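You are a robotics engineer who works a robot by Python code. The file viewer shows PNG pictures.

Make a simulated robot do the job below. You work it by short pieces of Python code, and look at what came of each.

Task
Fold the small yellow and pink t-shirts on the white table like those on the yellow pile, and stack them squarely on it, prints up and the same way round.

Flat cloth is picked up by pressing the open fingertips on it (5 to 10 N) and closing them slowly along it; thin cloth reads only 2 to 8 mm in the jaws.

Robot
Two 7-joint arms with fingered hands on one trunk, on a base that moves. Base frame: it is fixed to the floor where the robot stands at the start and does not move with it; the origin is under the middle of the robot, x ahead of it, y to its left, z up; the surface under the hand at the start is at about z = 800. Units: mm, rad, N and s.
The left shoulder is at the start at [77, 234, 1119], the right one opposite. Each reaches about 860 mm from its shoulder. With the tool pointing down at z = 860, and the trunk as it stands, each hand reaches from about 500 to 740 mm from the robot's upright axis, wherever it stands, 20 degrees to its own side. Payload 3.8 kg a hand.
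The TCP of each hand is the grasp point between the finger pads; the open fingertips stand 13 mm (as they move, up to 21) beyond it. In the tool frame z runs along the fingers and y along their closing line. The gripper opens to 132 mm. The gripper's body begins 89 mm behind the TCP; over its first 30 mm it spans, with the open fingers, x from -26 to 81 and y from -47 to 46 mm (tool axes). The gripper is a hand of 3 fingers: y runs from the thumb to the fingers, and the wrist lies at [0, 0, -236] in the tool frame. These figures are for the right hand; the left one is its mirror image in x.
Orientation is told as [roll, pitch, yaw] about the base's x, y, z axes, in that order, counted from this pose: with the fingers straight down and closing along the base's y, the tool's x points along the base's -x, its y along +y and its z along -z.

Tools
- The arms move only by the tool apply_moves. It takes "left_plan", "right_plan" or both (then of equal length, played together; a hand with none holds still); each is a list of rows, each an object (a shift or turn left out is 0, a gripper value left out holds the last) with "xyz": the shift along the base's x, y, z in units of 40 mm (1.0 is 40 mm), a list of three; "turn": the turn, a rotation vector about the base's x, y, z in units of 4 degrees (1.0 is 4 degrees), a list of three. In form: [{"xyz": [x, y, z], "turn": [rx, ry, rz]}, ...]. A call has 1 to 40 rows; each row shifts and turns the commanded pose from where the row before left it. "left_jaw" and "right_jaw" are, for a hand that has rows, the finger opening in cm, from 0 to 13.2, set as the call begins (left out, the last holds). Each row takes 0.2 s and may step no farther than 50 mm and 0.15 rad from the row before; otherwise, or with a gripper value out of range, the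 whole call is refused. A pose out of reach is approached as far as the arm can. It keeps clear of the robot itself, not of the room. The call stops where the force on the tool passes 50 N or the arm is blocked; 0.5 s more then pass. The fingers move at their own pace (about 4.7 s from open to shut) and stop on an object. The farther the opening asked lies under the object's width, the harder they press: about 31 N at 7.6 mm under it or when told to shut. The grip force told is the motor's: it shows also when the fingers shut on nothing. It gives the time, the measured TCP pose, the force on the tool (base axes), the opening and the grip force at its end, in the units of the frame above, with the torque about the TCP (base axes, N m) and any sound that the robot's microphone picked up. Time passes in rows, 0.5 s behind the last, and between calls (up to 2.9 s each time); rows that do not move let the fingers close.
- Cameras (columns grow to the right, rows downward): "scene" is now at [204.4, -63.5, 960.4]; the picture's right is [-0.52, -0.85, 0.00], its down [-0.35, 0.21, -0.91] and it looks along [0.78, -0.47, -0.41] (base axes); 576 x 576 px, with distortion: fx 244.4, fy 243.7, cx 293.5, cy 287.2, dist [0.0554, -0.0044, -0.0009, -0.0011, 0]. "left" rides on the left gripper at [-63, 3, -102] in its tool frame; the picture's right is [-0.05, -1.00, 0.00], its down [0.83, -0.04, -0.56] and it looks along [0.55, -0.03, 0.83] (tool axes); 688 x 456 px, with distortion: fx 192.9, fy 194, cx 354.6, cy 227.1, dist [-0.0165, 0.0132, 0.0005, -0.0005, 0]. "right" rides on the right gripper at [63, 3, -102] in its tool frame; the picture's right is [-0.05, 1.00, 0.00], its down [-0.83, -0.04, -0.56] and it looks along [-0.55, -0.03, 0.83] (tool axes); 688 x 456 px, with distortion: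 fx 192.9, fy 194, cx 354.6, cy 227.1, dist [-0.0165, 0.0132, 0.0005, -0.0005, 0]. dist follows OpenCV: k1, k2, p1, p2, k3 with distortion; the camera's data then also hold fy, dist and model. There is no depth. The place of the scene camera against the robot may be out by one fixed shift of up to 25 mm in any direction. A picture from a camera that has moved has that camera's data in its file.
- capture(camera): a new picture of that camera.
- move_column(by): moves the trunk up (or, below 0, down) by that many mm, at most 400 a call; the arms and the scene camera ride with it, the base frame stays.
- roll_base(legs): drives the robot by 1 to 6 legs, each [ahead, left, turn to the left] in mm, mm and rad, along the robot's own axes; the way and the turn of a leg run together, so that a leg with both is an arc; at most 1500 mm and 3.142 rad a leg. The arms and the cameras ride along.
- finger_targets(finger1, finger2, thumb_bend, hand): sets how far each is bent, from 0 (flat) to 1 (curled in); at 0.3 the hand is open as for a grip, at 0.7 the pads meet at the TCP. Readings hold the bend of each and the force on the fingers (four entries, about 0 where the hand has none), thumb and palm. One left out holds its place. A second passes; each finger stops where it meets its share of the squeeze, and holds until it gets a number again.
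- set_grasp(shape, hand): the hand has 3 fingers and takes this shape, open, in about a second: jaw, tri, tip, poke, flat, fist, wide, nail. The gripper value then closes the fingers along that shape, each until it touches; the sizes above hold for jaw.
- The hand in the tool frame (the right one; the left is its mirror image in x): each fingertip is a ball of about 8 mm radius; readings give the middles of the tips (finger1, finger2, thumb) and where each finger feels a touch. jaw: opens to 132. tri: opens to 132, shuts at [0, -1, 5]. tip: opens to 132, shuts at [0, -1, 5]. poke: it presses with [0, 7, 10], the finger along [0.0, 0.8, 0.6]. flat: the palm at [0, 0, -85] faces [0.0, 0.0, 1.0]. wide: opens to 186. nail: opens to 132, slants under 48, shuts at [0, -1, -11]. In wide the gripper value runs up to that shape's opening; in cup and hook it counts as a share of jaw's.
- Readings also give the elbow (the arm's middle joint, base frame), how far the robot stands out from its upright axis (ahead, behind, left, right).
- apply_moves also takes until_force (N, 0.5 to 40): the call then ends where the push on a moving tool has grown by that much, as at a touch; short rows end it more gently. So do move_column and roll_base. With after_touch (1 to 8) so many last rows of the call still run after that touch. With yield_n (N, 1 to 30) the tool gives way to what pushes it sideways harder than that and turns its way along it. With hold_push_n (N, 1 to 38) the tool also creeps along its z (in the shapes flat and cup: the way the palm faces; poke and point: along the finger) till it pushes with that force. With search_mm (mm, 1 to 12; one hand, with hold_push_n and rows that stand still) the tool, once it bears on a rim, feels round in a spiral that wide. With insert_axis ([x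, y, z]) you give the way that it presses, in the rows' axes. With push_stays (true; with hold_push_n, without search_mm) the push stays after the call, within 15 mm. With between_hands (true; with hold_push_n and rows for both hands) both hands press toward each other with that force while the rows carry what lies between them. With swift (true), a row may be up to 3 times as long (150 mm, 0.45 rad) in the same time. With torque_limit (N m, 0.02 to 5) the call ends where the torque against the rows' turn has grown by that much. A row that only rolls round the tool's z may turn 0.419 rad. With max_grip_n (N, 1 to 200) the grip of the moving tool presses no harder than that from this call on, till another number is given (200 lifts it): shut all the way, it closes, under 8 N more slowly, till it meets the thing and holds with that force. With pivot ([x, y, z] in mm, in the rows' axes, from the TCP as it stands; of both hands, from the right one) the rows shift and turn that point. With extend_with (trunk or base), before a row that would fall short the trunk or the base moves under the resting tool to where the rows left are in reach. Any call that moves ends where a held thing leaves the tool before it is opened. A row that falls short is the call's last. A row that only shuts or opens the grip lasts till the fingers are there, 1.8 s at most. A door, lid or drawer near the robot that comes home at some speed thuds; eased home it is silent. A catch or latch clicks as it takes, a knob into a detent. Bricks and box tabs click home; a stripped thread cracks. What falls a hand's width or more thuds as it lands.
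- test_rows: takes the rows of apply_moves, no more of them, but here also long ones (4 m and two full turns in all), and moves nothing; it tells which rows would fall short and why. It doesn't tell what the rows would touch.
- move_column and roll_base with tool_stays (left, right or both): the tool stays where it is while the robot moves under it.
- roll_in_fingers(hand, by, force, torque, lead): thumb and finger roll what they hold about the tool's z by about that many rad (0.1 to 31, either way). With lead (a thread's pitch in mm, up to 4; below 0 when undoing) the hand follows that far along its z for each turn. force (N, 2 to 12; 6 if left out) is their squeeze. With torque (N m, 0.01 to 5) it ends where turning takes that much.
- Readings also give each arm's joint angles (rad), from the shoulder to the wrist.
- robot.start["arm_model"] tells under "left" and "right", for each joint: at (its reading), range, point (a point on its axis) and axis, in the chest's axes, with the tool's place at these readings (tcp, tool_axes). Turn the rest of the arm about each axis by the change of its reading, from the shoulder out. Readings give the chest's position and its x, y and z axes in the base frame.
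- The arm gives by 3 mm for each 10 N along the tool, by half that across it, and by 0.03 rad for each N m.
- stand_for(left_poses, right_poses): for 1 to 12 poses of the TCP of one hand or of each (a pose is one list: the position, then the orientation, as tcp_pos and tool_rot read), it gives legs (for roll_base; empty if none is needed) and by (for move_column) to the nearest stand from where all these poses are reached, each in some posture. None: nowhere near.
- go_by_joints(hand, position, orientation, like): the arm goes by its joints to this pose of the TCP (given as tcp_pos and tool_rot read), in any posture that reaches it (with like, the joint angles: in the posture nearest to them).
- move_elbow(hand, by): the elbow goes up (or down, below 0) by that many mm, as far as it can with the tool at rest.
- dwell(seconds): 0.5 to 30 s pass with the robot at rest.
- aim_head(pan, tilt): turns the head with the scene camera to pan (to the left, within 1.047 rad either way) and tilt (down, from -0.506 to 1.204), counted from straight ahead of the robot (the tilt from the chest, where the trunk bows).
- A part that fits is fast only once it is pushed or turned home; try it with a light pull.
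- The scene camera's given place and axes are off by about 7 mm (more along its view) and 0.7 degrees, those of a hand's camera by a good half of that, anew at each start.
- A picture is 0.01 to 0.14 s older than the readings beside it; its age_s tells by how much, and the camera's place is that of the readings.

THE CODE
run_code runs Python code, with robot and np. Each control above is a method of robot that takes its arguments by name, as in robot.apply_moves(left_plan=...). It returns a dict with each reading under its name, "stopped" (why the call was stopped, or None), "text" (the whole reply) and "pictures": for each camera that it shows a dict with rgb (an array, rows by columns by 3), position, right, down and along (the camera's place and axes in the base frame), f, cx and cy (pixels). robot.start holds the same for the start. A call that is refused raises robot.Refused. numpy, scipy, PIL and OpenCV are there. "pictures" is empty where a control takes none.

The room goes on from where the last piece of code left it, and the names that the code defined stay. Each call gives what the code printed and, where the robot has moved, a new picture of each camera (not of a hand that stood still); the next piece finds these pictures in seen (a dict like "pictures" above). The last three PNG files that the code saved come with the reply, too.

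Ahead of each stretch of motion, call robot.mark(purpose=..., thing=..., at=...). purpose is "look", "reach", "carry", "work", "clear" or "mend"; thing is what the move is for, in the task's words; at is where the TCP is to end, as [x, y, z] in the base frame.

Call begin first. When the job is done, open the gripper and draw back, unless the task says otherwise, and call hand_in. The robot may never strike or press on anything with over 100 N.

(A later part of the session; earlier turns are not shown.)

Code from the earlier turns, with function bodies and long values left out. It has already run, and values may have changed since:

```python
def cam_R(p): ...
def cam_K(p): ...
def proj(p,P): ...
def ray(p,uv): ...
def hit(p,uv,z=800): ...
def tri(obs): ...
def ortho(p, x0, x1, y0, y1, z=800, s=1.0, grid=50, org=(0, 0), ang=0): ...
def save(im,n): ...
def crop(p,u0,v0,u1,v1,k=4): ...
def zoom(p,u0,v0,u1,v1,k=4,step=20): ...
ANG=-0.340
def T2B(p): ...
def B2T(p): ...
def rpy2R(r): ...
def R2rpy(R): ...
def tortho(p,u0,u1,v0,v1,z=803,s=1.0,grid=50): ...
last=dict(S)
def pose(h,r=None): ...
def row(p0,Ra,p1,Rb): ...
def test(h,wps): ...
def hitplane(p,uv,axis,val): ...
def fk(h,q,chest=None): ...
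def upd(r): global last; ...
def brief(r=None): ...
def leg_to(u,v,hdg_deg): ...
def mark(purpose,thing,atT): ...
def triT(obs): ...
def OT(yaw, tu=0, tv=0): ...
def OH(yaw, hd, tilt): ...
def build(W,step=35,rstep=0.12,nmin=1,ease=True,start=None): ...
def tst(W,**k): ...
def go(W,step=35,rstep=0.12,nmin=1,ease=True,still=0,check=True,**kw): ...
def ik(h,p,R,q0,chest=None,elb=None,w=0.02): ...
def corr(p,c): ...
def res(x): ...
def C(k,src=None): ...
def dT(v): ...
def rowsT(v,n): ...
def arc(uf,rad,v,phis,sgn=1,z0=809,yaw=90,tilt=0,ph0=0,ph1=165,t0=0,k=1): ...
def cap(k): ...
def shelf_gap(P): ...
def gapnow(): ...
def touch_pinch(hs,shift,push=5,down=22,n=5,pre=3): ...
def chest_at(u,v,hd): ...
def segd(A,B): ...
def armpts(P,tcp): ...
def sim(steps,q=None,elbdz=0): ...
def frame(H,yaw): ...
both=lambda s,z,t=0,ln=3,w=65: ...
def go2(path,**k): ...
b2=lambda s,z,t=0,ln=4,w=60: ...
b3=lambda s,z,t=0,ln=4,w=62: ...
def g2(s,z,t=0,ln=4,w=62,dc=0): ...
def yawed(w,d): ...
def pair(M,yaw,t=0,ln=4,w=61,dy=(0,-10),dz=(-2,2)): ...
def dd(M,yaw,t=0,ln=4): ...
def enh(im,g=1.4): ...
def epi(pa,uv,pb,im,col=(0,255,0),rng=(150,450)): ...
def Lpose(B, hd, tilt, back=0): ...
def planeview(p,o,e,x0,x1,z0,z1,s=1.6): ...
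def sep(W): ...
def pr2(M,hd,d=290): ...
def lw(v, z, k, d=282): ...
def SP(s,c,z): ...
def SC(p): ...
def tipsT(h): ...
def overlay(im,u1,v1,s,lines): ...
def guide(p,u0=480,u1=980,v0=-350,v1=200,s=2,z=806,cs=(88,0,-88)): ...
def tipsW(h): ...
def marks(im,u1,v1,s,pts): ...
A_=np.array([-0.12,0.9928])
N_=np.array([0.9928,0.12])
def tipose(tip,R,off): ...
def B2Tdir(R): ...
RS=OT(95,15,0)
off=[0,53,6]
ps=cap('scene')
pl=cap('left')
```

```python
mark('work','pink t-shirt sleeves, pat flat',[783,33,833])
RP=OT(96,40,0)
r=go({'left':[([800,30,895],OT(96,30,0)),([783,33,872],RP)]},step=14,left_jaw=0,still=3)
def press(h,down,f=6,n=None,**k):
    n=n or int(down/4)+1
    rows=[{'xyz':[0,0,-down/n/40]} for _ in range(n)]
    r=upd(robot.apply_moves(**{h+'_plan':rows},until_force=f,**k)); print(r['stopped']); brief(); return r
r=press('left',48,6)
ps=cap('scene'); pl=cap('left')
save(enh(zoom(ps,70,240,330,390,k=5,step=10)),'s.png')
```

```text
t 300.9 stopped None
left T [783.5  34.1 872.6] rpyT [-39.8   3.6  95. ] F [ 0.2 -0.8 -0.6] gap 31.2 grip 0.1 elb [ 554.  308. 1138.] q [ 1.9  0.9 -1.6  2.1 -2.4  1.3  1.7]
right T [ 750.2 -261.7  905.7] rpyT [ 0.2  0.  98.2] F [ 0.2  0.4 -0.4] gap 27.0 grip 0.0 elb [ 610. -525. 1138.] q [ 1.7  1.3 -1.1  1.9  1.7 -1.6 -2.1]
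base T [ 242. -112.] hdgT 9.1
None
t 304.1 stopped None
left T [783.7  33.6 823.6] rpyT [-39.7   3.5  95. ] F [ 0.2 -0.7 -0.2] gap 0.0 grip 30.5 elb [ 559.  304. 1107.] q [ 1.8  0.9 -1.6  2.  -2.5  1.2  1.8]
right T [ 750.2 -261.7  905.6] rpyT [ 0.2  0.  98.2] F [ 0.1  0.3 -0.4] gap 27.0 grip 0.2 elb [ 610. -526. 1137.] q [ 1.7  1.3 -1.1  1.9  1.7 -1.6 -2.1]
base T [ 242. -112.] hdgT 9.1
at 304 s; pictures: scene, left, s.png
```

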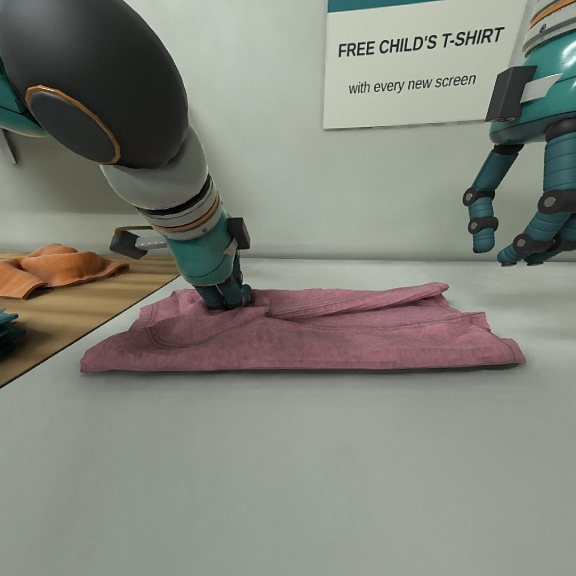

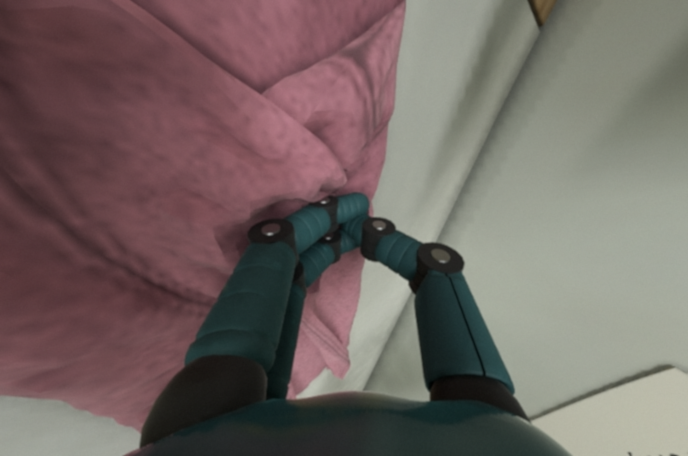

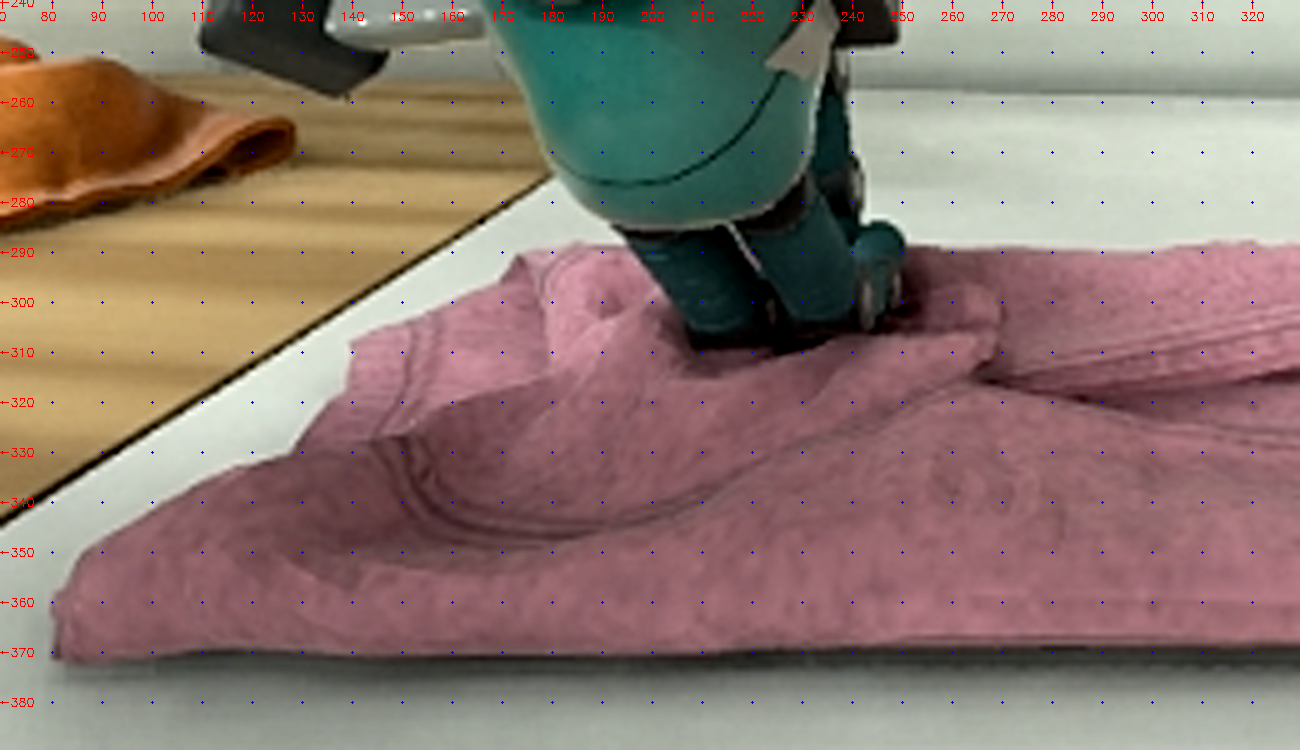

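```python
r=press('left',10,5,n=4)
p=B2T(pose('left')[0])
r=go({'left':[([p[0],p[1],p[2]+30],RP),([775,10,890],OT(90,25,0))]},step=25,left_jaw=2.8)
ps=cap('scene'); pl=cap('left')
save(enh(zoom(ps,70,240,330,390,k=5,step=10)),'s.png'); save(guide(pl,600,860,-100,180,s=4,z=810),'l.png')
```

```text
None
t 305.3 stopped None
left T [783.4  33.2 815.1] rpyT [-39.8   3.5  95. ] F [-0.2 -0.5  2.6] gap 0.0 grip 30.7 elb [ 559.  303. 1100.] q [ 1.8  0.9 -1.6  2.  -2.5  1.2  1.8]
right T [ 750.1 -261.7  905.5] rpyT [ 0.2  0.  98.2] F [ 0.1  0.3 -0.5] gap 27.0 grip 0.0 elb [ 610. -526. 1137.] q [ 1.7  1.3 -1.1  1.9  1.7 -1.6 -2.1]
base T [ 242. -112.] hdgT 9.1
t 306.8 stopped None
left T [774.6  10.7 889.4] rpyT [-24.9   0.2  89.9] F [ 0.3 -0.3 -0.8] gap 26.6 grip 0.0 elb [ 566.  283. 1166.] q [ 2.   0.8 -1.5  1.9 -1.9  1.2  1.4]
right T [ 750.2 -261.6  905.3] rpyT [ 0.2  0.  98.2] F [-0.2  0.2 -0.6] gap 27.0 grip 0.1 elb [ 610. -526. 1137.] q [ 1.7  1.3 -1.1  1.9  1.7 -1.6 -2.1]
base T [ 242. -112.] hdgT 9.1
at 307 s; pictures: scene, left, s.png, l.png
```

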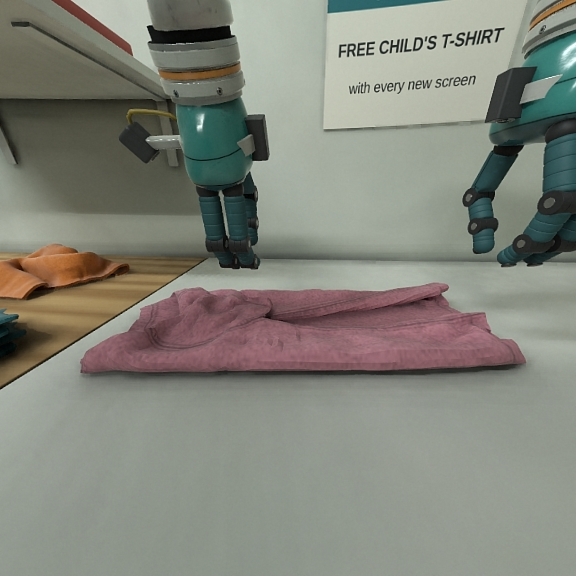

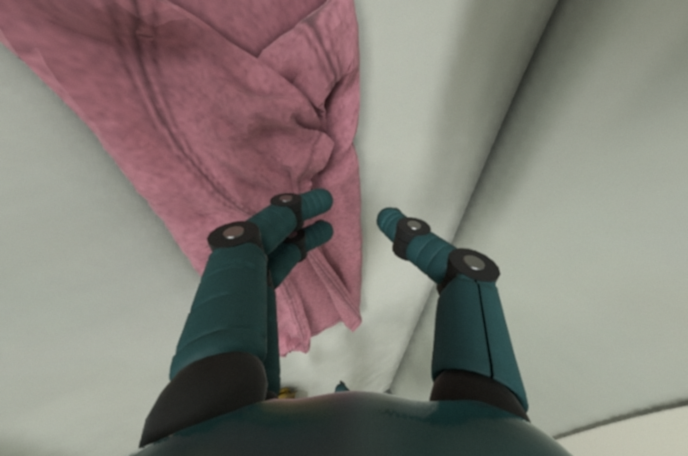

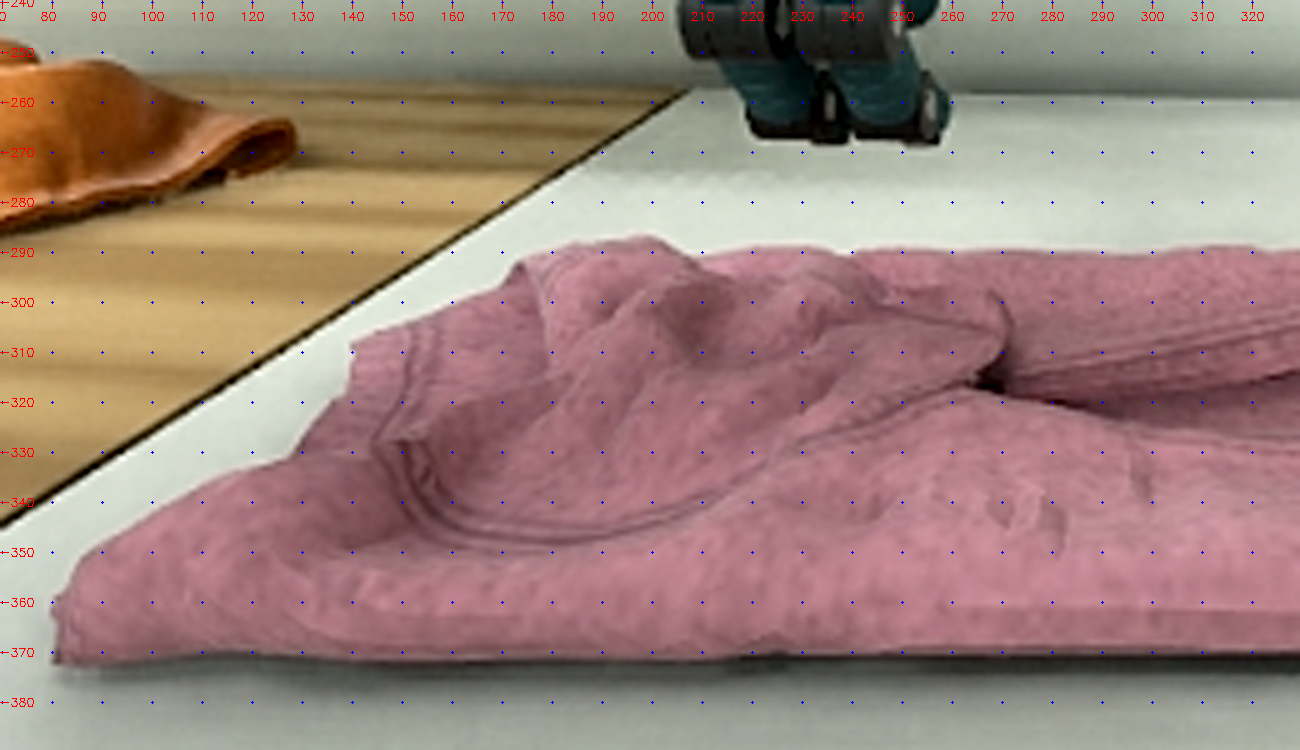

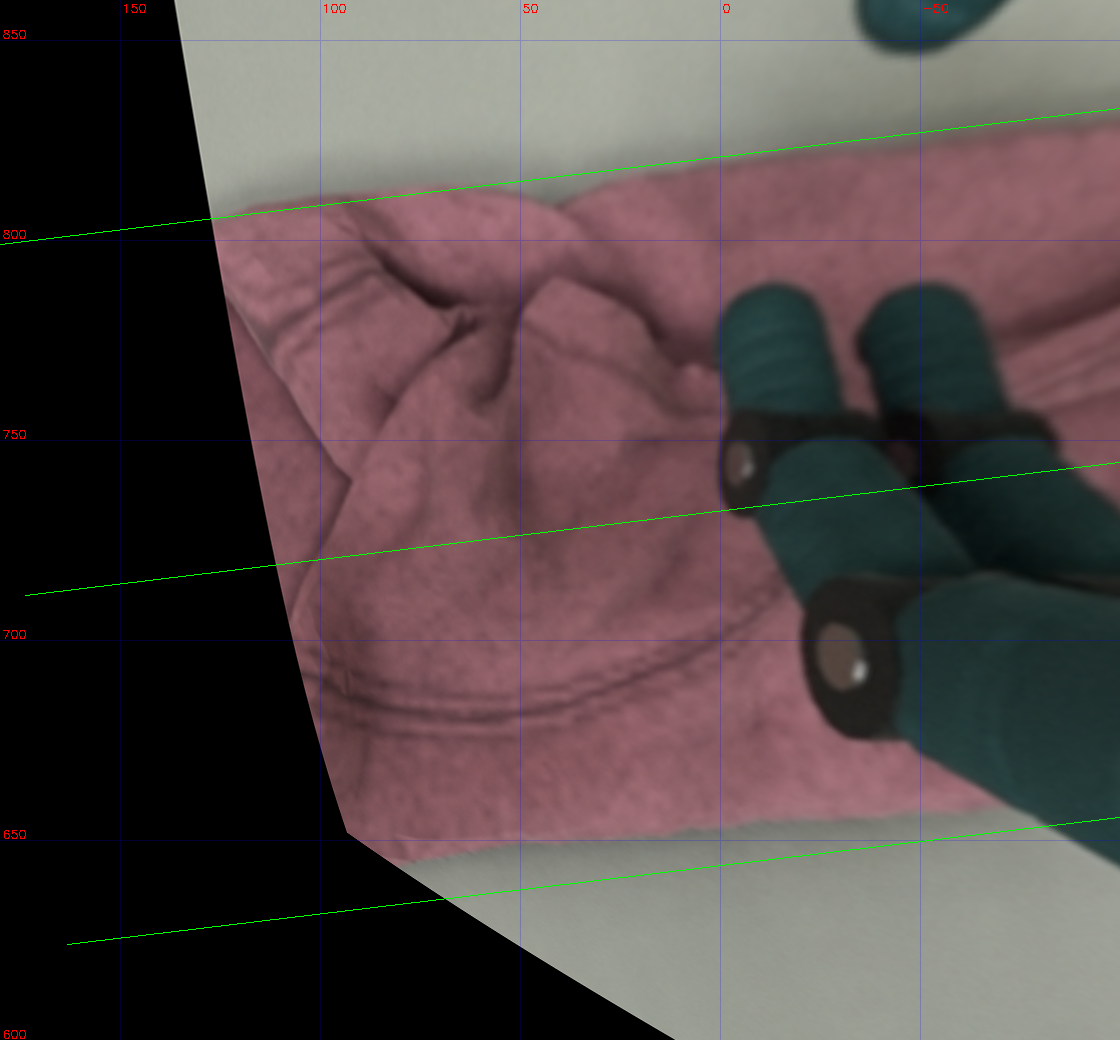

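```python
def HF(s,z,t,w=53,ln=5,c0=0,yaw=7):
    out=[]
    for sg in (1,-1):
        d=-sg*ln*N_+t*A_
        out.append((SP(s,c0+sg*w,z),OT(yaw,d[0],d[1])))
    return tuple(out)
for b in [(286,-128,0),(275,-135,0)]:
  for D in (85,):
    print('BASE',b,D)
    P=[HF(-236,850,0),HF(-236,818,0),HF(-225-D,830,0),HF(-200-D,895,-5),HF(-130-D,950,-10),HF(-50-D,965,-15),HF(30-D,945,-18),HF(90-D,895,-20),HF(110-D,845,-22),HF(170-D,855,-10)]
    sim([(b,l,r_) for l,r_ in P],elbdz=-40)
```

```text
BASE (286, -128, 0) 85
(286, -128, 0)
   left [ 815. -243.  850.] e=0,0.00 q=[ 1.8  0.1 -1.   0.9 -1.9  1.7 -0.4] elb=[ 665.    4. 1062.] shelf=219
   right [ 710. -256.  850.] e=0,0.00 q=[ 1.5  1.  -1.   2.2  1.4 -1.6 -0.2] elb=[ 624. -549. 1062.]  arms=125
(286, -128, 0)
   left [ 815. -243.  818.] e=0,0.00 q=[ 1.8  0.1 -1.   0.8 -1.9  1.7 -0.4] elb=[ 661.    3. 1046.] shelf=227
   right [ 710. -256.  818.] e=0,0.00 q=[ 1.5  1.  -1.1  2.1  1.3 -1.6 -0.3] elb=[ 620. -549. 1046.]  arms=125
(286, -128, 0)
   left [ 824. -316.  830.] e=11,0.03 q=[ 2.  -0.2 -1.2  0.2 -1.6  1.5 -0.6] elb=[ 606. -106. 1092.] shelf=330
   right [ 719. -329.  830.] e=0,0.00 q=[ 1.3  1.2 -0.9  2.2  1.3 -1.6 -0.5] elb=[ 573. -603. 1052.]  arms=110
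(286, -128, 0)
   left [ 821. -292.  895.] e=0,0.00 q=[ 1.9 -0.  -0.8  0.7 -2.   1.7 -0.5] elb=[ 648.  -42. 1084.] shelf=265
   right [ 716. -304.  895.] e=0,0.00 q=[ 1.5  1.1 -0.9  2.2  1.5 -1.8 -0.3] elb=[ 610. -570. 1084.]  arms=124
(286, -128, 0)
   left [ 812. -222.  950.] e=0,0.00 q=[ 1.9  0.4 -1.   1.2 -1.6  1.7 -0.3] elb=[ 685.   74. 1110.] shelf=144
   right [ 707. -235.  950.] e=0,0.00 q=[ 1.8  0.9 -1.   2.1  1.6 -2.  -0.1] elb=[ 662. -486. 1110.]  arms=124
(286, -128, 0)
   left [ 803. -143.  965.] e=0,0.00 q=[ 1.8  0.7 -1.   1.5 -1.5  1.6 -0.2] elb=[ 679.  175. 1116.] shelf=83
   right [ 698. -155.  965.] e=0,0.00 q=[ 1.9  0.6 -1.1  1.9  1.6 -2.   0. ] elb=[ 685. -391. 1138.]  arms=124
(286, -128, 0)
   left [793. -63. 945.] e=0,0.00 q=[ 1.7  0.9 -1.   1.7 -1.4  1.5 -0.3] elb=[ 649.  259. 1104.] shelf=63
   right [688. -76. 945.] e=0,0.00 q=[ 2.   0.3 -1.2  1.6  1.5 -2.   0. ] elb=[ 681. -302. 1132.]  arms=124
(286, -128, 0)
   left [786.  -4. 895.] e=0,0.00 q=[ 1.5  1.1 -0.9  1.8 -1.4  1.4 -0.5] elb=[ 612.  311. 1077.] shelf=46
   right [681. -16. 895.] e=0,0.00 q=[ 2.   0.1 -1.2  1.4  1.4 -2.  -0. ] elb=[ 660. -237. 1093.]  arms=124
(286, -128, 0)
   left [784.  16. 845.] e=0,0.00 q=[ 1.4  1.1 -0.9  1.8 -1.5  1.3 -0.5] elb=[ 592.  328. 1051.] shelf=61
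   right [678.   3. 845.] e=0,0.00 q=[ 1.9 -0.  -1.2  1.2  1.2 -2.  -0.1] elb=[ 641. -210. 1053.]  arms=119
(286, -128, 0)
   left [776.  76. 855.] e=0,0.00 q=[ 1.4  1.2 -0.9  1.8 -1.5  1.6 -0.5] elb=[ 587.  336. 1063.] shelf=42
   right [671.  63. 855.] e=0,0.00 q=[ 1.9 -0.1 -1.2  1.2  1.2 -1.8 -0.1] elb=[ 636. -197. 1063.]  arms=119
BASE (275, -135, 0) 85
(275, -135, 0)
   left [ 815. -243.  850.] e=0,0.00 q=[ 1.8  0.1 -1.   0.8 -1.9  1.7 -0.4] elb=[ 654.   -4. 1062.] shelf=232
   right [ 710. -256.  850.] e=0,0.00 q=[ 1.5  1.  -1.1  2.1  1.4 -1.6 -0.3] elb=[ 618. -548. 1062.]  arms=125
(275, -135, 0)
   left [ 815. -243.  818.] e=0,0.00 q=[ 1.8  0.1 -1.   0.8 -1.9  1.7 -0.5] elb=[ 650.   -6. 1046.] shelf=239
   right [ 710. -256.  818.] e=0,0.00 q=[ 1.5  1.  -1.1  2.1  1.3 -1.6 -0.3] elb=[ 615. -548. 1046.]  arms=125
(275, -135, 0)
   left [ 824. -316.  830.] e=14,0.04 q=[ 2.  -0.2 -1.3  0.2 -1.5  1.5 -0.7] elb=[ 599. -108. 1092.] shelf=338
   right [ 719. -329.  830.] e=0,0.00 q=[ 1.4  1.2 -0.9  2.1  1.3 -1.6 -0.5] elb=[ 571. -602. 1052.]  arms=108
(275, -135, 0)
   left [ 821. -292.  895.] e=0,0.00 q=[ 1.9 -0.  -0.7  0.6 -2.1  1.8 -0.5] elb=[ 634.  -55. 1084.] shelf=283
   right [ 716. -304.  895.] e=0,0.00 q=[ 1.6  1.1 -0.9  2.1  1.4 -1.8 -0.3] elb=[ 606. -569. 1084.]  arms=119
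(275, -135, 0)
   left [ 812. -222.  950.] e=0,0.00 q=[ 1.9  0.4 -1.   1.1 -1.6  1.7 -0.3] elb=[ 674.   67. 1110.] shelf=156
   right [ 707. -235.  950.] e=0,0.00 q=[ 1.8  0.8 -1.   2.   1.5 -2.  -0.1] elb=[ 654. -486. 1110.]  arms=124
(275, -135, 0)
   left [ 803. -143.  965.] e=0,0.00 q=[ 1.8  0.7 -1.   1.4 -1.5  1.6 -0.3] elb=[ 668.  169. 1116.] shelf=95
   right [ 698. -155.  965.] e=0,0.00 q=[ 2.   0.6 -1.1  1.8  1.6 -2.  -0. ] elb=[ 674. -391. 1137.]  arms=124
(275, -135, 0)
   left [793. -63. 945.] e=0,0.00 q=[ 1.7  0.9 -1.   1.6 -1.4  1.5 -0.4] elb=[ 638.  251. 1104.] shelf=71
   right [688. -76. 945.] e=0,0.00 q=[ 2.   0.3 -1.2  1.6  1.5 -2.  -0. ] elb=[ 669. -303. 1131.]  arms=124
(275, -135, 0)
   left [786.  -4. 895.] e=0,0.00 q=[ 1.5  1.1 -0.9  1.7 -1.4  1.4 -0.5] elb=[ 602.  303. 1077.] shelf=51
   right [681. -16. 895.] e=0,0.00 q=[ 2.   0.1 -1.2  1.3  1.4 -2.  -0.1] elb=[ 646. -237. 1092.]  arms=122
(275, -135, 0)
   left [784.  16. 845.] e=0,0.00 q=[ 1.4  1.1 -0.9  1.7 -1.5  1.4 -0.6] elb=[ 583.  319. 1051.] shelf=63
   right [678.   3. 845.] e=0,0.00 q=[ 1.9 -0.1 -1.2  1.2  1.2 -2.  -0.1] elb=[ 625. -209. 1052.]  arms=116
(275, -135, 0)
   left [776.  76. 855.] e=0,0.00 q=[ 1.4  1.2 -0.9  1.8 -1.5  1.6 -0.6] elb=[ 578.  327. 1063.] shelf=44
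   right [671.  63. 855.] e=0,0.00 q=[ 1.9 -0.1 -1.1  1.1  1.2 -1.8 -0.1] elb=[ 620. -196. 1063.]  arms=115
at 307 s; pictures: none, as the robot has not moved
```

```python
import io,contextlib,re
def simq(steps,**k):
    f=io.StringIO()
    with contextlib.redirect_stdout(f): sim(steps,**k)
    t=f.getvalue()
    e=[float(x) for x in re.findall(r'e=(\d+),',t)]; sh=[float(x) for x in re.findall(r'shelf=(-?\d+)',t)]; ar=[float(x) for x in re.findall(r'arms=(-?\d+)',t)]
    return max(e),sh,min(ar)
def HF(s,z,t,w=53,ln=5,c0=0,yaw=7,out=0):
    res=[]
    for sg in (1,-1):
        d=(-sg*ln+out)*N_+t*A_
        res.append((SP(s,c0+sg*w,z),OT(yaw,d[0],d[1])))
    return tuple(res)
for b in [(242,-112,9.1),(250,-140,0),(265,-150,0),(265,-150,8),(275,-160,5)]:
  for D,dz in ((90,-40),(105,-40),(105,-110)):
    P=[HF(-236,818,0,out=5),HF(-225-D,830,-8,out=14),HF(-190-D,895,-8,out=12),HF(-130-D,945,-10,out=8),HF(-50-D,958,-12,out=5),HF(30-D,940,-13,out=5),HF(90-D,893,-14,out=5),HF(110-D,845,-15,out=5),HF(170-D,855,5,out=5)]
    print(b,D,dz,simq([(b,l,r_) for l,r_ in P],elbdz=dz))
```

```text
(242, -112, 9.1) 90 -40 (74.0, [331.0, 361.0, 346.0, 313.0, 259.0, 200.0, 147.0, 131.0, 148.0], 31.0)
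(242, -112, 9.1) 105 -40 (72.0, [331.0, 366.0, 351.0, 320.0, 268.0, 212.0, 160.0, 144.0, 160.0], 36.0)
(242, -112, 9.1) 105 -110 (72.0, [333.0, 367.0, 355.0, 320.0, 268.0, 212.0, 160.0, 144.0, 161.0], 36.0)
(250, -140, 0) 90 -40 (0.0, [257.0, 297.0, 241.0, 174.0, 124.0, 98.0, 80.0, 83.0, 85.0], 120.0)
(250, -140, 0) 105 -40 (0.0, [257.0, 332.0, 262.0, 189.0, 130.0, 102.0, 85.0, 88.0, 90.0], 121.0)
(250, -140, 0) 105 -110 (1.0, [326.0, 354.0, 335.0, 249.0, 167.0, 120.0, 100.0, 108.0, 111.0], 104.0)
(265, -150, 0) 90 -40 (0.0, [231.0, 268.0, 219.0, 157.0, 111.0, 92.0, 77.0, 81.0, 82.0], 121.0)
(265, -150, 0) 105 -40 (0.0, [231.0, 292.0, 238.0, 171.0, 115.0, 95.0, 82.0, 86.0, 87.0], 124.0)
(265, -150, 0) 105 -110 (1.0, [316.0, 350.0, 311.0, 224.0, 152.0, 112.0, 97.0, 107.0, 108.0], 109.0)
(265, -150, 8) 90 -40 (0.0, [296.0, 342.0, 267.0, 197.0, 142.0, 110.0, 87.0, 87.0, 91.0], 113.0)
(265, -150, 8) 105 -40 (2.0, [296.0, 368.0, 293.0, 212.0, 150.0, 115.0, 93.0, 94.0, 97.0], 110.0)
(265, -150, 8) 105 -110 (4.0, [331.0, 365.0, 342.0, 287.0, 188.0, 133.0, 108.0, 113.0, 117.0], 102.0)
(275, -160, 5) 90 -40 (0.0, [244.0, 280.0, 230.0, 168.0, 122.0, 100.0, 82.0, 85.0, 87.0], 118.0)
(275, -160, 5) 105 -40 (0.0, [244.0, 305.0, 249.0, 182.0, 127.0, 103.0, 87.0, 90.0, 92.0], 121.0)
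(275, -160, 5) 105 -110 (1.0, [332.0, 357.0, 332.0, 237.0, 163.0, 120.0, 102.0, 109.0, 112.0], 103.0)
at 307 s; pictures: none, as the robot has not moved
```

```python
for b in [(262,-130,0),(270,-130,3),(275,-130,5)]:
  for D,dz in ((95,-40),(95,-100)):
    P=[HF(-236,818,0,out=2),HF(-225-D,830,-8,out=14),HF(-190-D,895,-8,out=12),HF(-130-D,945,-10,out=8),HF(-50-D,958,-12,out=6),HF(30-D,940,-13,out=6),HF(90-D,893,-14,out=6),HF(110-D,845,-15,out=6),HF(170-D,855,5,out=6)]
    print(b,D,dz,simq([(b,l,r_) for l,r_ in P],elbdz=dz))
print(last['stands out'])
```

```text
(262, -130, 0) 95 -40 (0.0, [256.0, 296.0, 236.0, 167.0, 112.0, 90.0, 77.0, 82.0, 82.0], 122.0)
(262, -130, 0) 95 -100 (1.0, [317.0, 341.0, 299.0, 209.0, 138.0, 101.0, 88.0, 98.0, 99.0], 105.0)
(270, -130, 3) 95 -40 (0.0, [269.0, 309.0, 244.0, 172.0, 116.0, 92.0, 78.0, 82.0, 83.0], 118.0)
(270, -130, 3) 95 -100 (1.0, [316.0, 341.0, 316.0, 217.0, 142.0, 103.0, 89.0, 98.0, 100.0], 106.0)
(275, -130, 5) 95 -40 (0.0, [280.0, 321.0, 250.0, 176.0, 119.0, 94.0, 78.0, 83.0, 83.0], 115.0)
(275, -130, 5) 95 -100 (1.0, [316.0, 343.0, 324.0, 222.0, 145.0, 105.0, 89.0, 99.0, 100.0], 105.0)
[590.0, 280.0, 400.0, 540.0]
at 307 s; pictures: none, as the robot has not moved
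```

```python
mark('reach','pink t-shirt hem',SP(-236,0,818))
r=upd(robot.roll_base(legs=[leg_to(264,-130,0)])); print(r['stopped']); brief()
L,R=HF(-238,858,0,out=2)
Lm=([818,-180,890],OT(40,8,0)); Rm=([715,-300,890],OT(42,5,0))
r=go({'left':[Lm,L],'right':[Rm,R]},step=30,left_jaw=2.8,right_jaw=2.8)
ps=cap('scene'); pl=cap('left'); pr=cap('right')
T=tipsW('left')+tipsW('right'); print(T)
save(marks(tortho(pl,660,880,-320,-140,s=4.5,z=810,grid=20),880,-140,4.5,T),'l.png'); save(marks(tortho(pr,660,880,-320,-140,s=4.5,z=810,grid=20),880,-140,4.5,T),'r.png')
```

```text
None
t 308.2 stopped None
left T [809.6 -93.6 889.3] rpyT [-24.9   0.2  80.8] F [ 0.1 -0.4 -0.6] gap 26.6 grip 0.1 elb [ 645.  208. 1166.] q [ 2.   0.8 -1.5  1.9 -1.9  1.2  1.4]
right T [ 741.9 -358.7  905.2] rpyT [ 0.2  0.  89.1] F [ 0.1  0.1 -0.6] gap 27.0 grip 0.0 elb [ 562. -597. 1137.] q [ 1.7  1.3 -1.1  1.9  1.7 -1.6 -2.1]
base T [ 263. -130.] hdgT 0.2
t 311.4 stopped None
left T [ 814.6 -245.3  858.1] rpyT [0.  3.3 7.1] F [ 0.9 -0.5 -0.1] gap 26.6 grip 0.1 elb [ 643.   -9. 1117.] q [ 2.   0.1 -1.4  0.7 -1.4  1.5 -0.5]
right T [ 709.6 -257.8  858. ] rpyT [ 0.2 -6.9  6.6] F [ 0.2 -0.2 -0.3] gap 27.0 grip 0.1 elb [ 603. -550. 1100.] q [ 1.6  1.1 -1.2  2.1  1.4 -1.5 -0.3]
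base T [ 263. -130.] hdgT 0.2
[array([ 823.2, -222.4,  850.7]), array([ 798.9, -224.5,  854.5]), array([ 817.7, -267.5,  853.7]), array([ 696.6, -237. ,  851.5]), array([ 719.9, -234.6,  854.1]), array([ 712.8, -280.2,  854. ])]
at 311 s; pictures: scene, right, left, l.png, r.png
```

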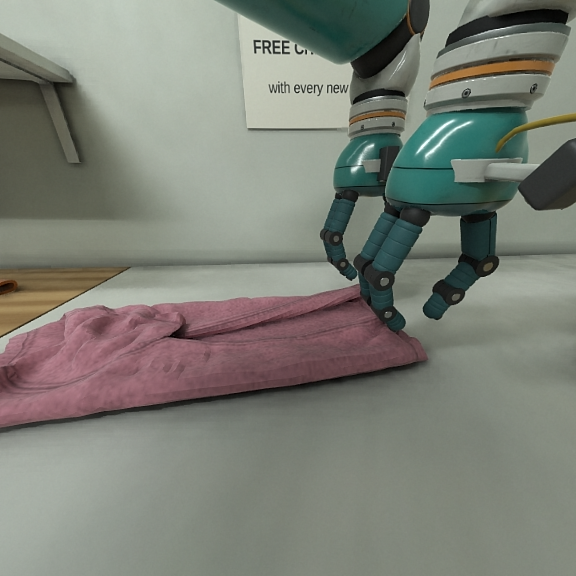

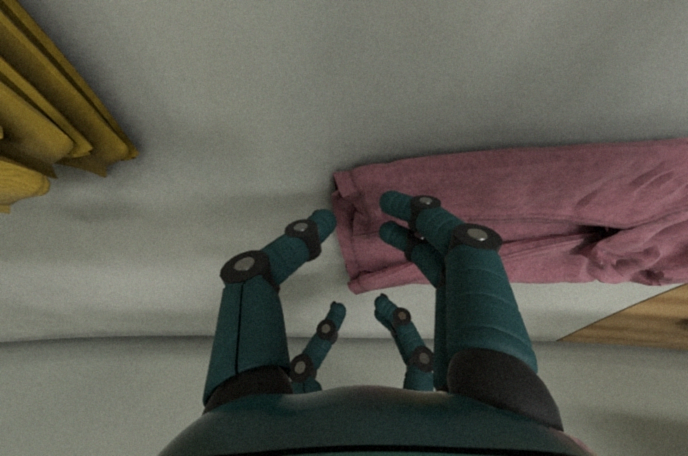

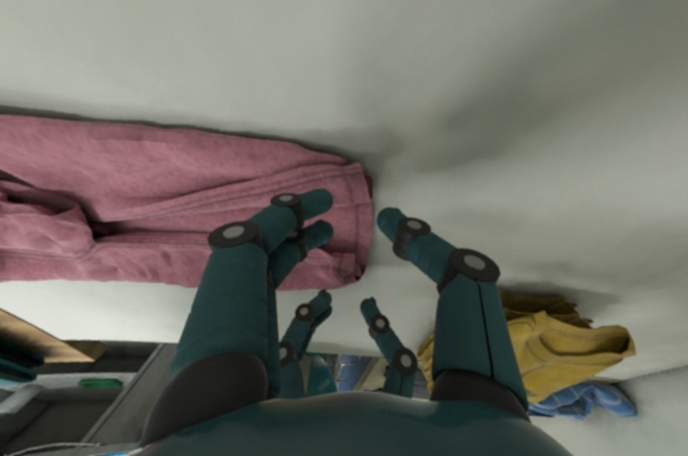

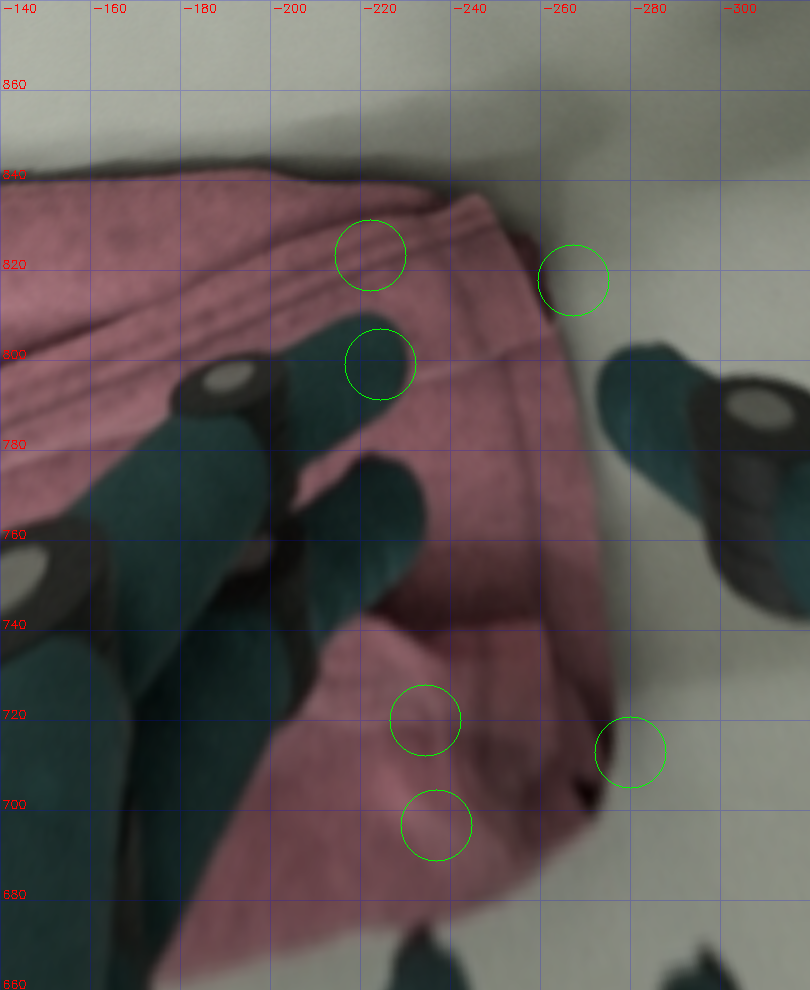

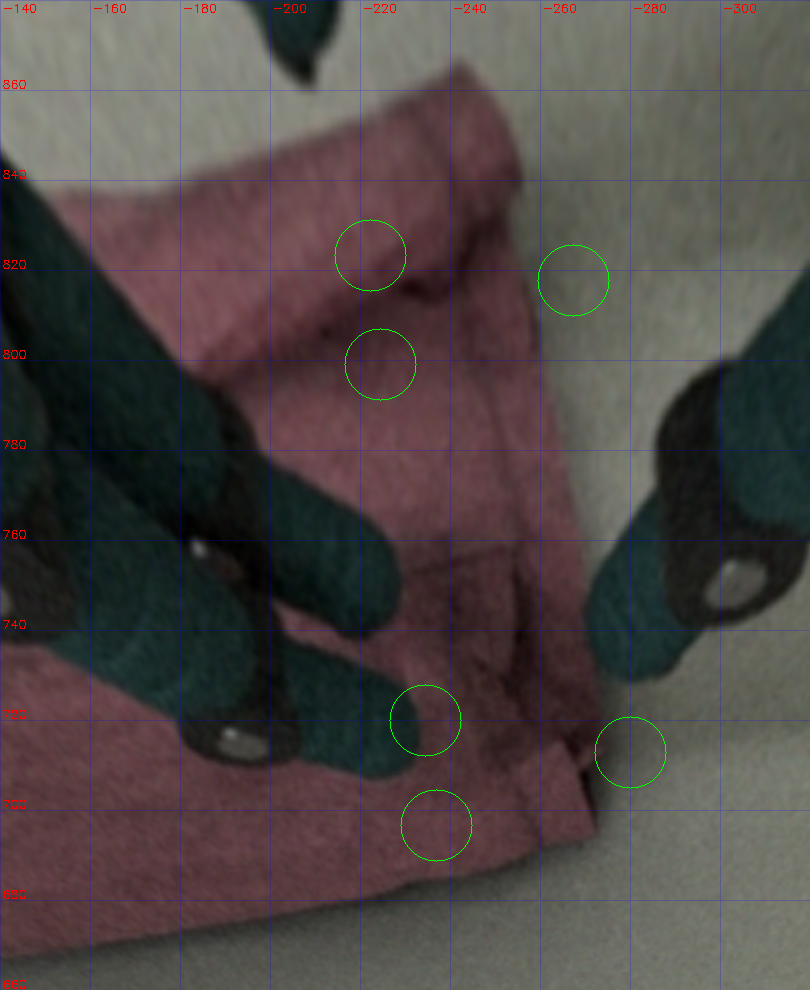

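```python
RLh=OT(8,-3.3,3); RRh=OT(7,2.7,3)
r=go({'left':[([815.5,-235.5,832],RLh)],'right':[([712,-249.5,834],RRh)]},step=20)
r=touch_pinch(['left','right'],{'left':[-2.2,15.8,0],'right':[-2,15.8,0]},push=6,down=24)
print(tipsT('left'),tipsT('right'))
ps=cap('scene'); pl=cap('left'); pr=cap('right')
save(enh(crop(pl,250,130,480,320,k=5)),'l.png'); save(enh(crop(pr,250,130,480,320,k=5)),'r.png'); save(enh(zoom(ps,290,260,470,390,k=6,step=20)),'s.png')
```

```text
t 312.2 stopped None
left T [ 815.7 -235.1  832.3] rpyT [3.4 2.7 8.2] F [ 0.8  0.1 -0.1] gap 26.6 grip 0.0 elb [ 638.  -19. 1104.] q [ 2.   0.1 -1.5  0.7 -1.4  1.5 -0.5]
right T [ 712.1 -249.   833.8] rpyT [ 2.2 -3.3  7.1] F [ 0.1 -0.1 -0.5] gap 27.0 grip 0.0 elb [ 607. -544. 1084.] q [ 1.6  1.  -1.2  2.   1.4 -1.5 -0.3]
base T [ 264. -130.] hdgT 0.2
stopped in row 7 (right hand): the force on the tool changed by as much as was asked; the commanded pose now lies on the row's line, as far along as the tool got
t 314.9 stopped None
left T [ 815.6 -234.8  813.4] rpyT [3.4 2.6 8.2] F [0.8 0.4 4.8] gap 27.0 grip 0.0 elb [ 636.  -23. 1093.] q [ 2.   0.1 -1.5  0.6 -1.4  1.5 -0.5]
right T [ 711.9 -249.4  818.4] rpyT [ 2.1 -3.5  7.1] F [ 0.2 -1.   6.5] gap 28.1 grip 0.1 elb [ 606. -543. 1075.] q [ 1.6  1.  -1.2  2.   1.4 -1.5 -0.3]
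base T [ 263. -130.] hdgT 0.2
t 317.1 stopped None
left T [ 813.4 -219.2  813.8] rpyT [3.3 2.6 8.2] F [0.8 0.9 6.8] gap 0.0 grip 31.5 elb [ 646.    3. 1096.] q [ 2.   0.2 -1.5  0.8 -1.5  1.5 -0.4]
right T [ 710.9 -232.9  818.5] rpyT [ 2.3 -3.3  7.1] F [ 0.6 -0.7  4.6] gap 0.0 grip 31.1 elb [ 614. -531. 1072.] q [ 1.6  1.  -1.2  2.   1.4 -1.5 -0.3]
base T [ 264. -130.] hdgT 0.2
[[-12.1, 5.6, 5.1], [11.1, 3.9, 4.8], [-0.6, -7.4, 5.0]] [[11.7, 2.5, 5.2], [-12.3, 2.5, 5.7], [0.4, -13.5, 4.7]]
at 317 s; pictures: scene, right, left, l.png, r.png, s.png
```

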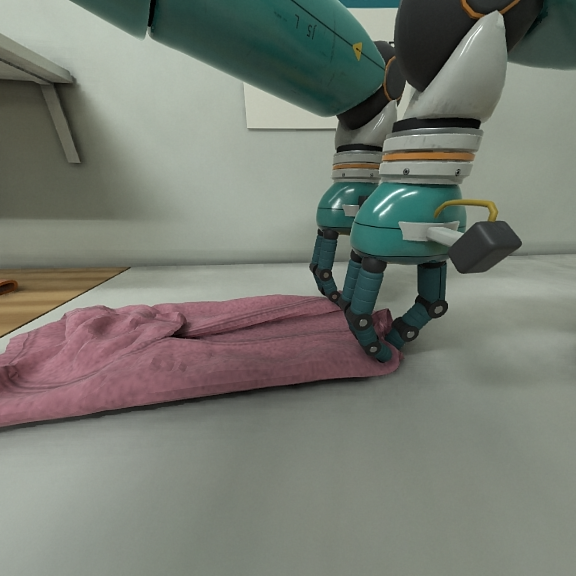

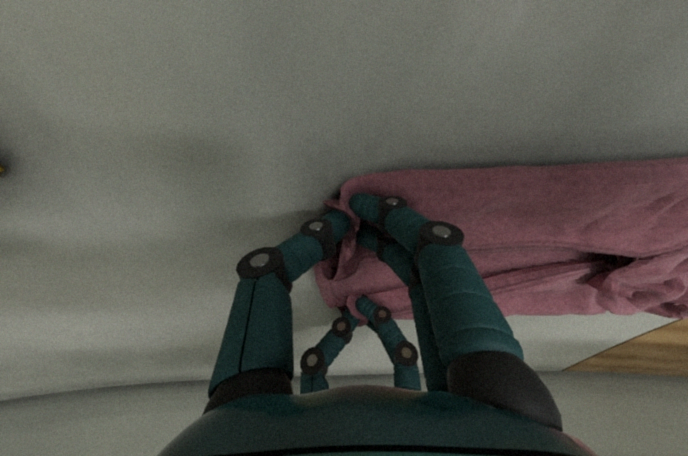

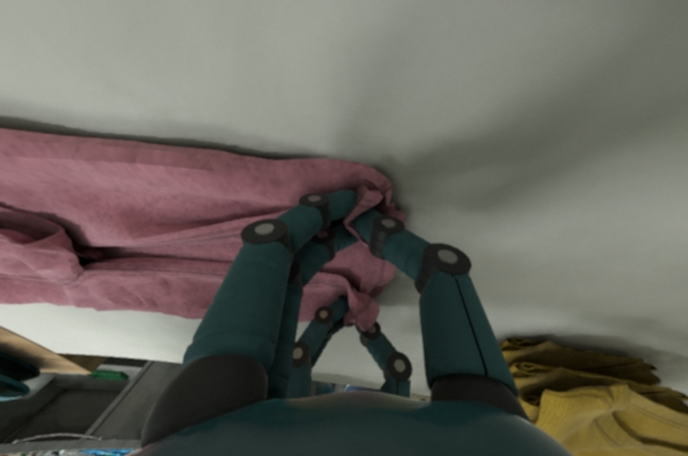

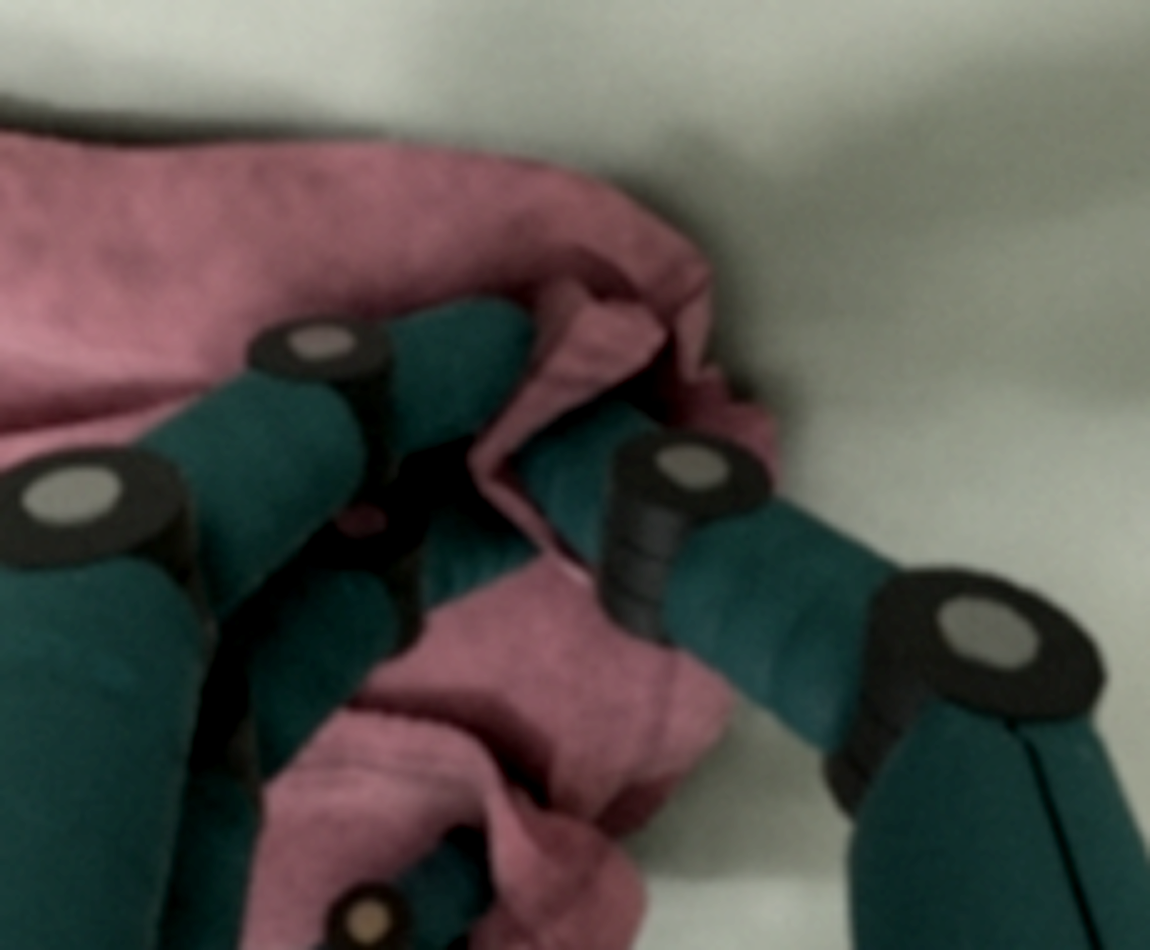

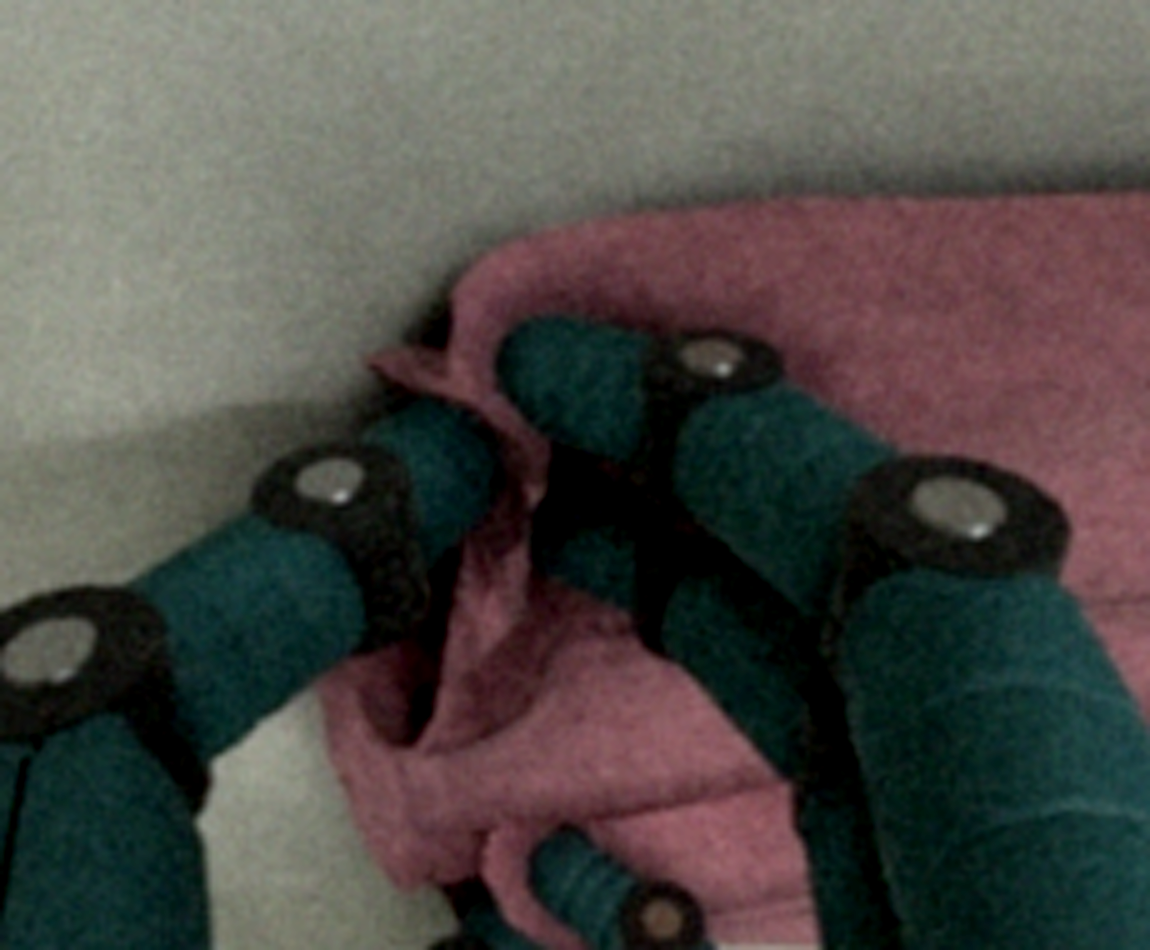

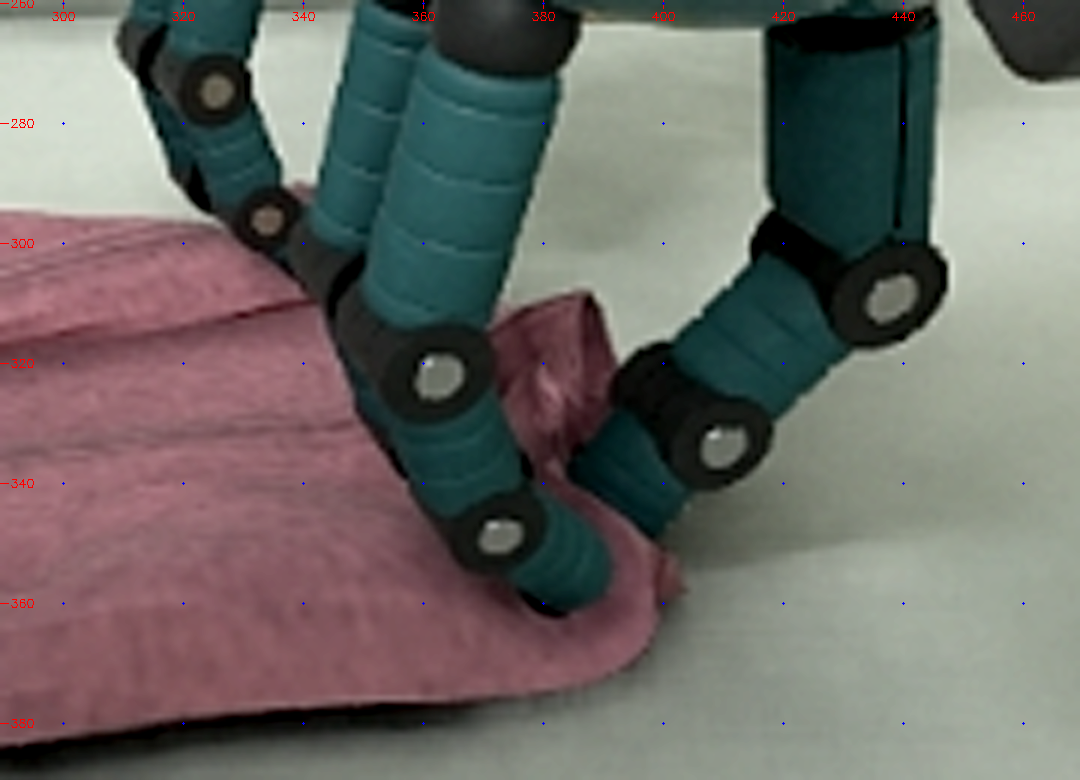

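```python
O_=np.array([733,-9.])
mark('work','pink t-shirt hem fold',SP(15,3,845))
def H2(s,z,t,out,ln=4): return HF(s,z,t,w=52,ln=ln,c0=3,yaw=7.5,out=out)
r=go2([H2(-228,828,0,4,3),H2(-270,832,-5,10),H2(-313,834,-8,14),H2(-305,860,-8,13),H2(-285,893,-8,12)],step=20)
print(gapnow())
ps=cap('scene'); pl=cap('left'); pr=cap('right')
save(guide(pl,560,940,-420,130,s=2),'l.png'); save(guide(pr,560,940,-420,130,s=2),'r.png'); save(enh(zoom(ps,300,200,560,400,k=4,step=20)),'s.png')
```

```text
t 319.8 stopped None
left T [ 821.3 -285.4  890.2] rpyT [-8.2 -8.1  8.2] F [ 0.4 -0.3 -0.6] gap 0.0 grip 31.1 elb [ 648.    9. 1141.] q [ 2.1  0.2 -1.4  1.  -1.5  1.3 -0.2]
right T [ 718.1 -298.4  890.7] rpyT [ -8.6 -15.9   9. ] F [ 0.6 -0.6 -0.2] gap 0.0 grip 31.3 elb [ 591. -566. 1125.] q [ 1.7  1.2 -1.2  2.2  1.3 -1.6 -0.2]
base T [ 263. -130.] hdgT 0.2
219
at 320 s; pictures: scene, right, left, l.png, r.png, s.png
```

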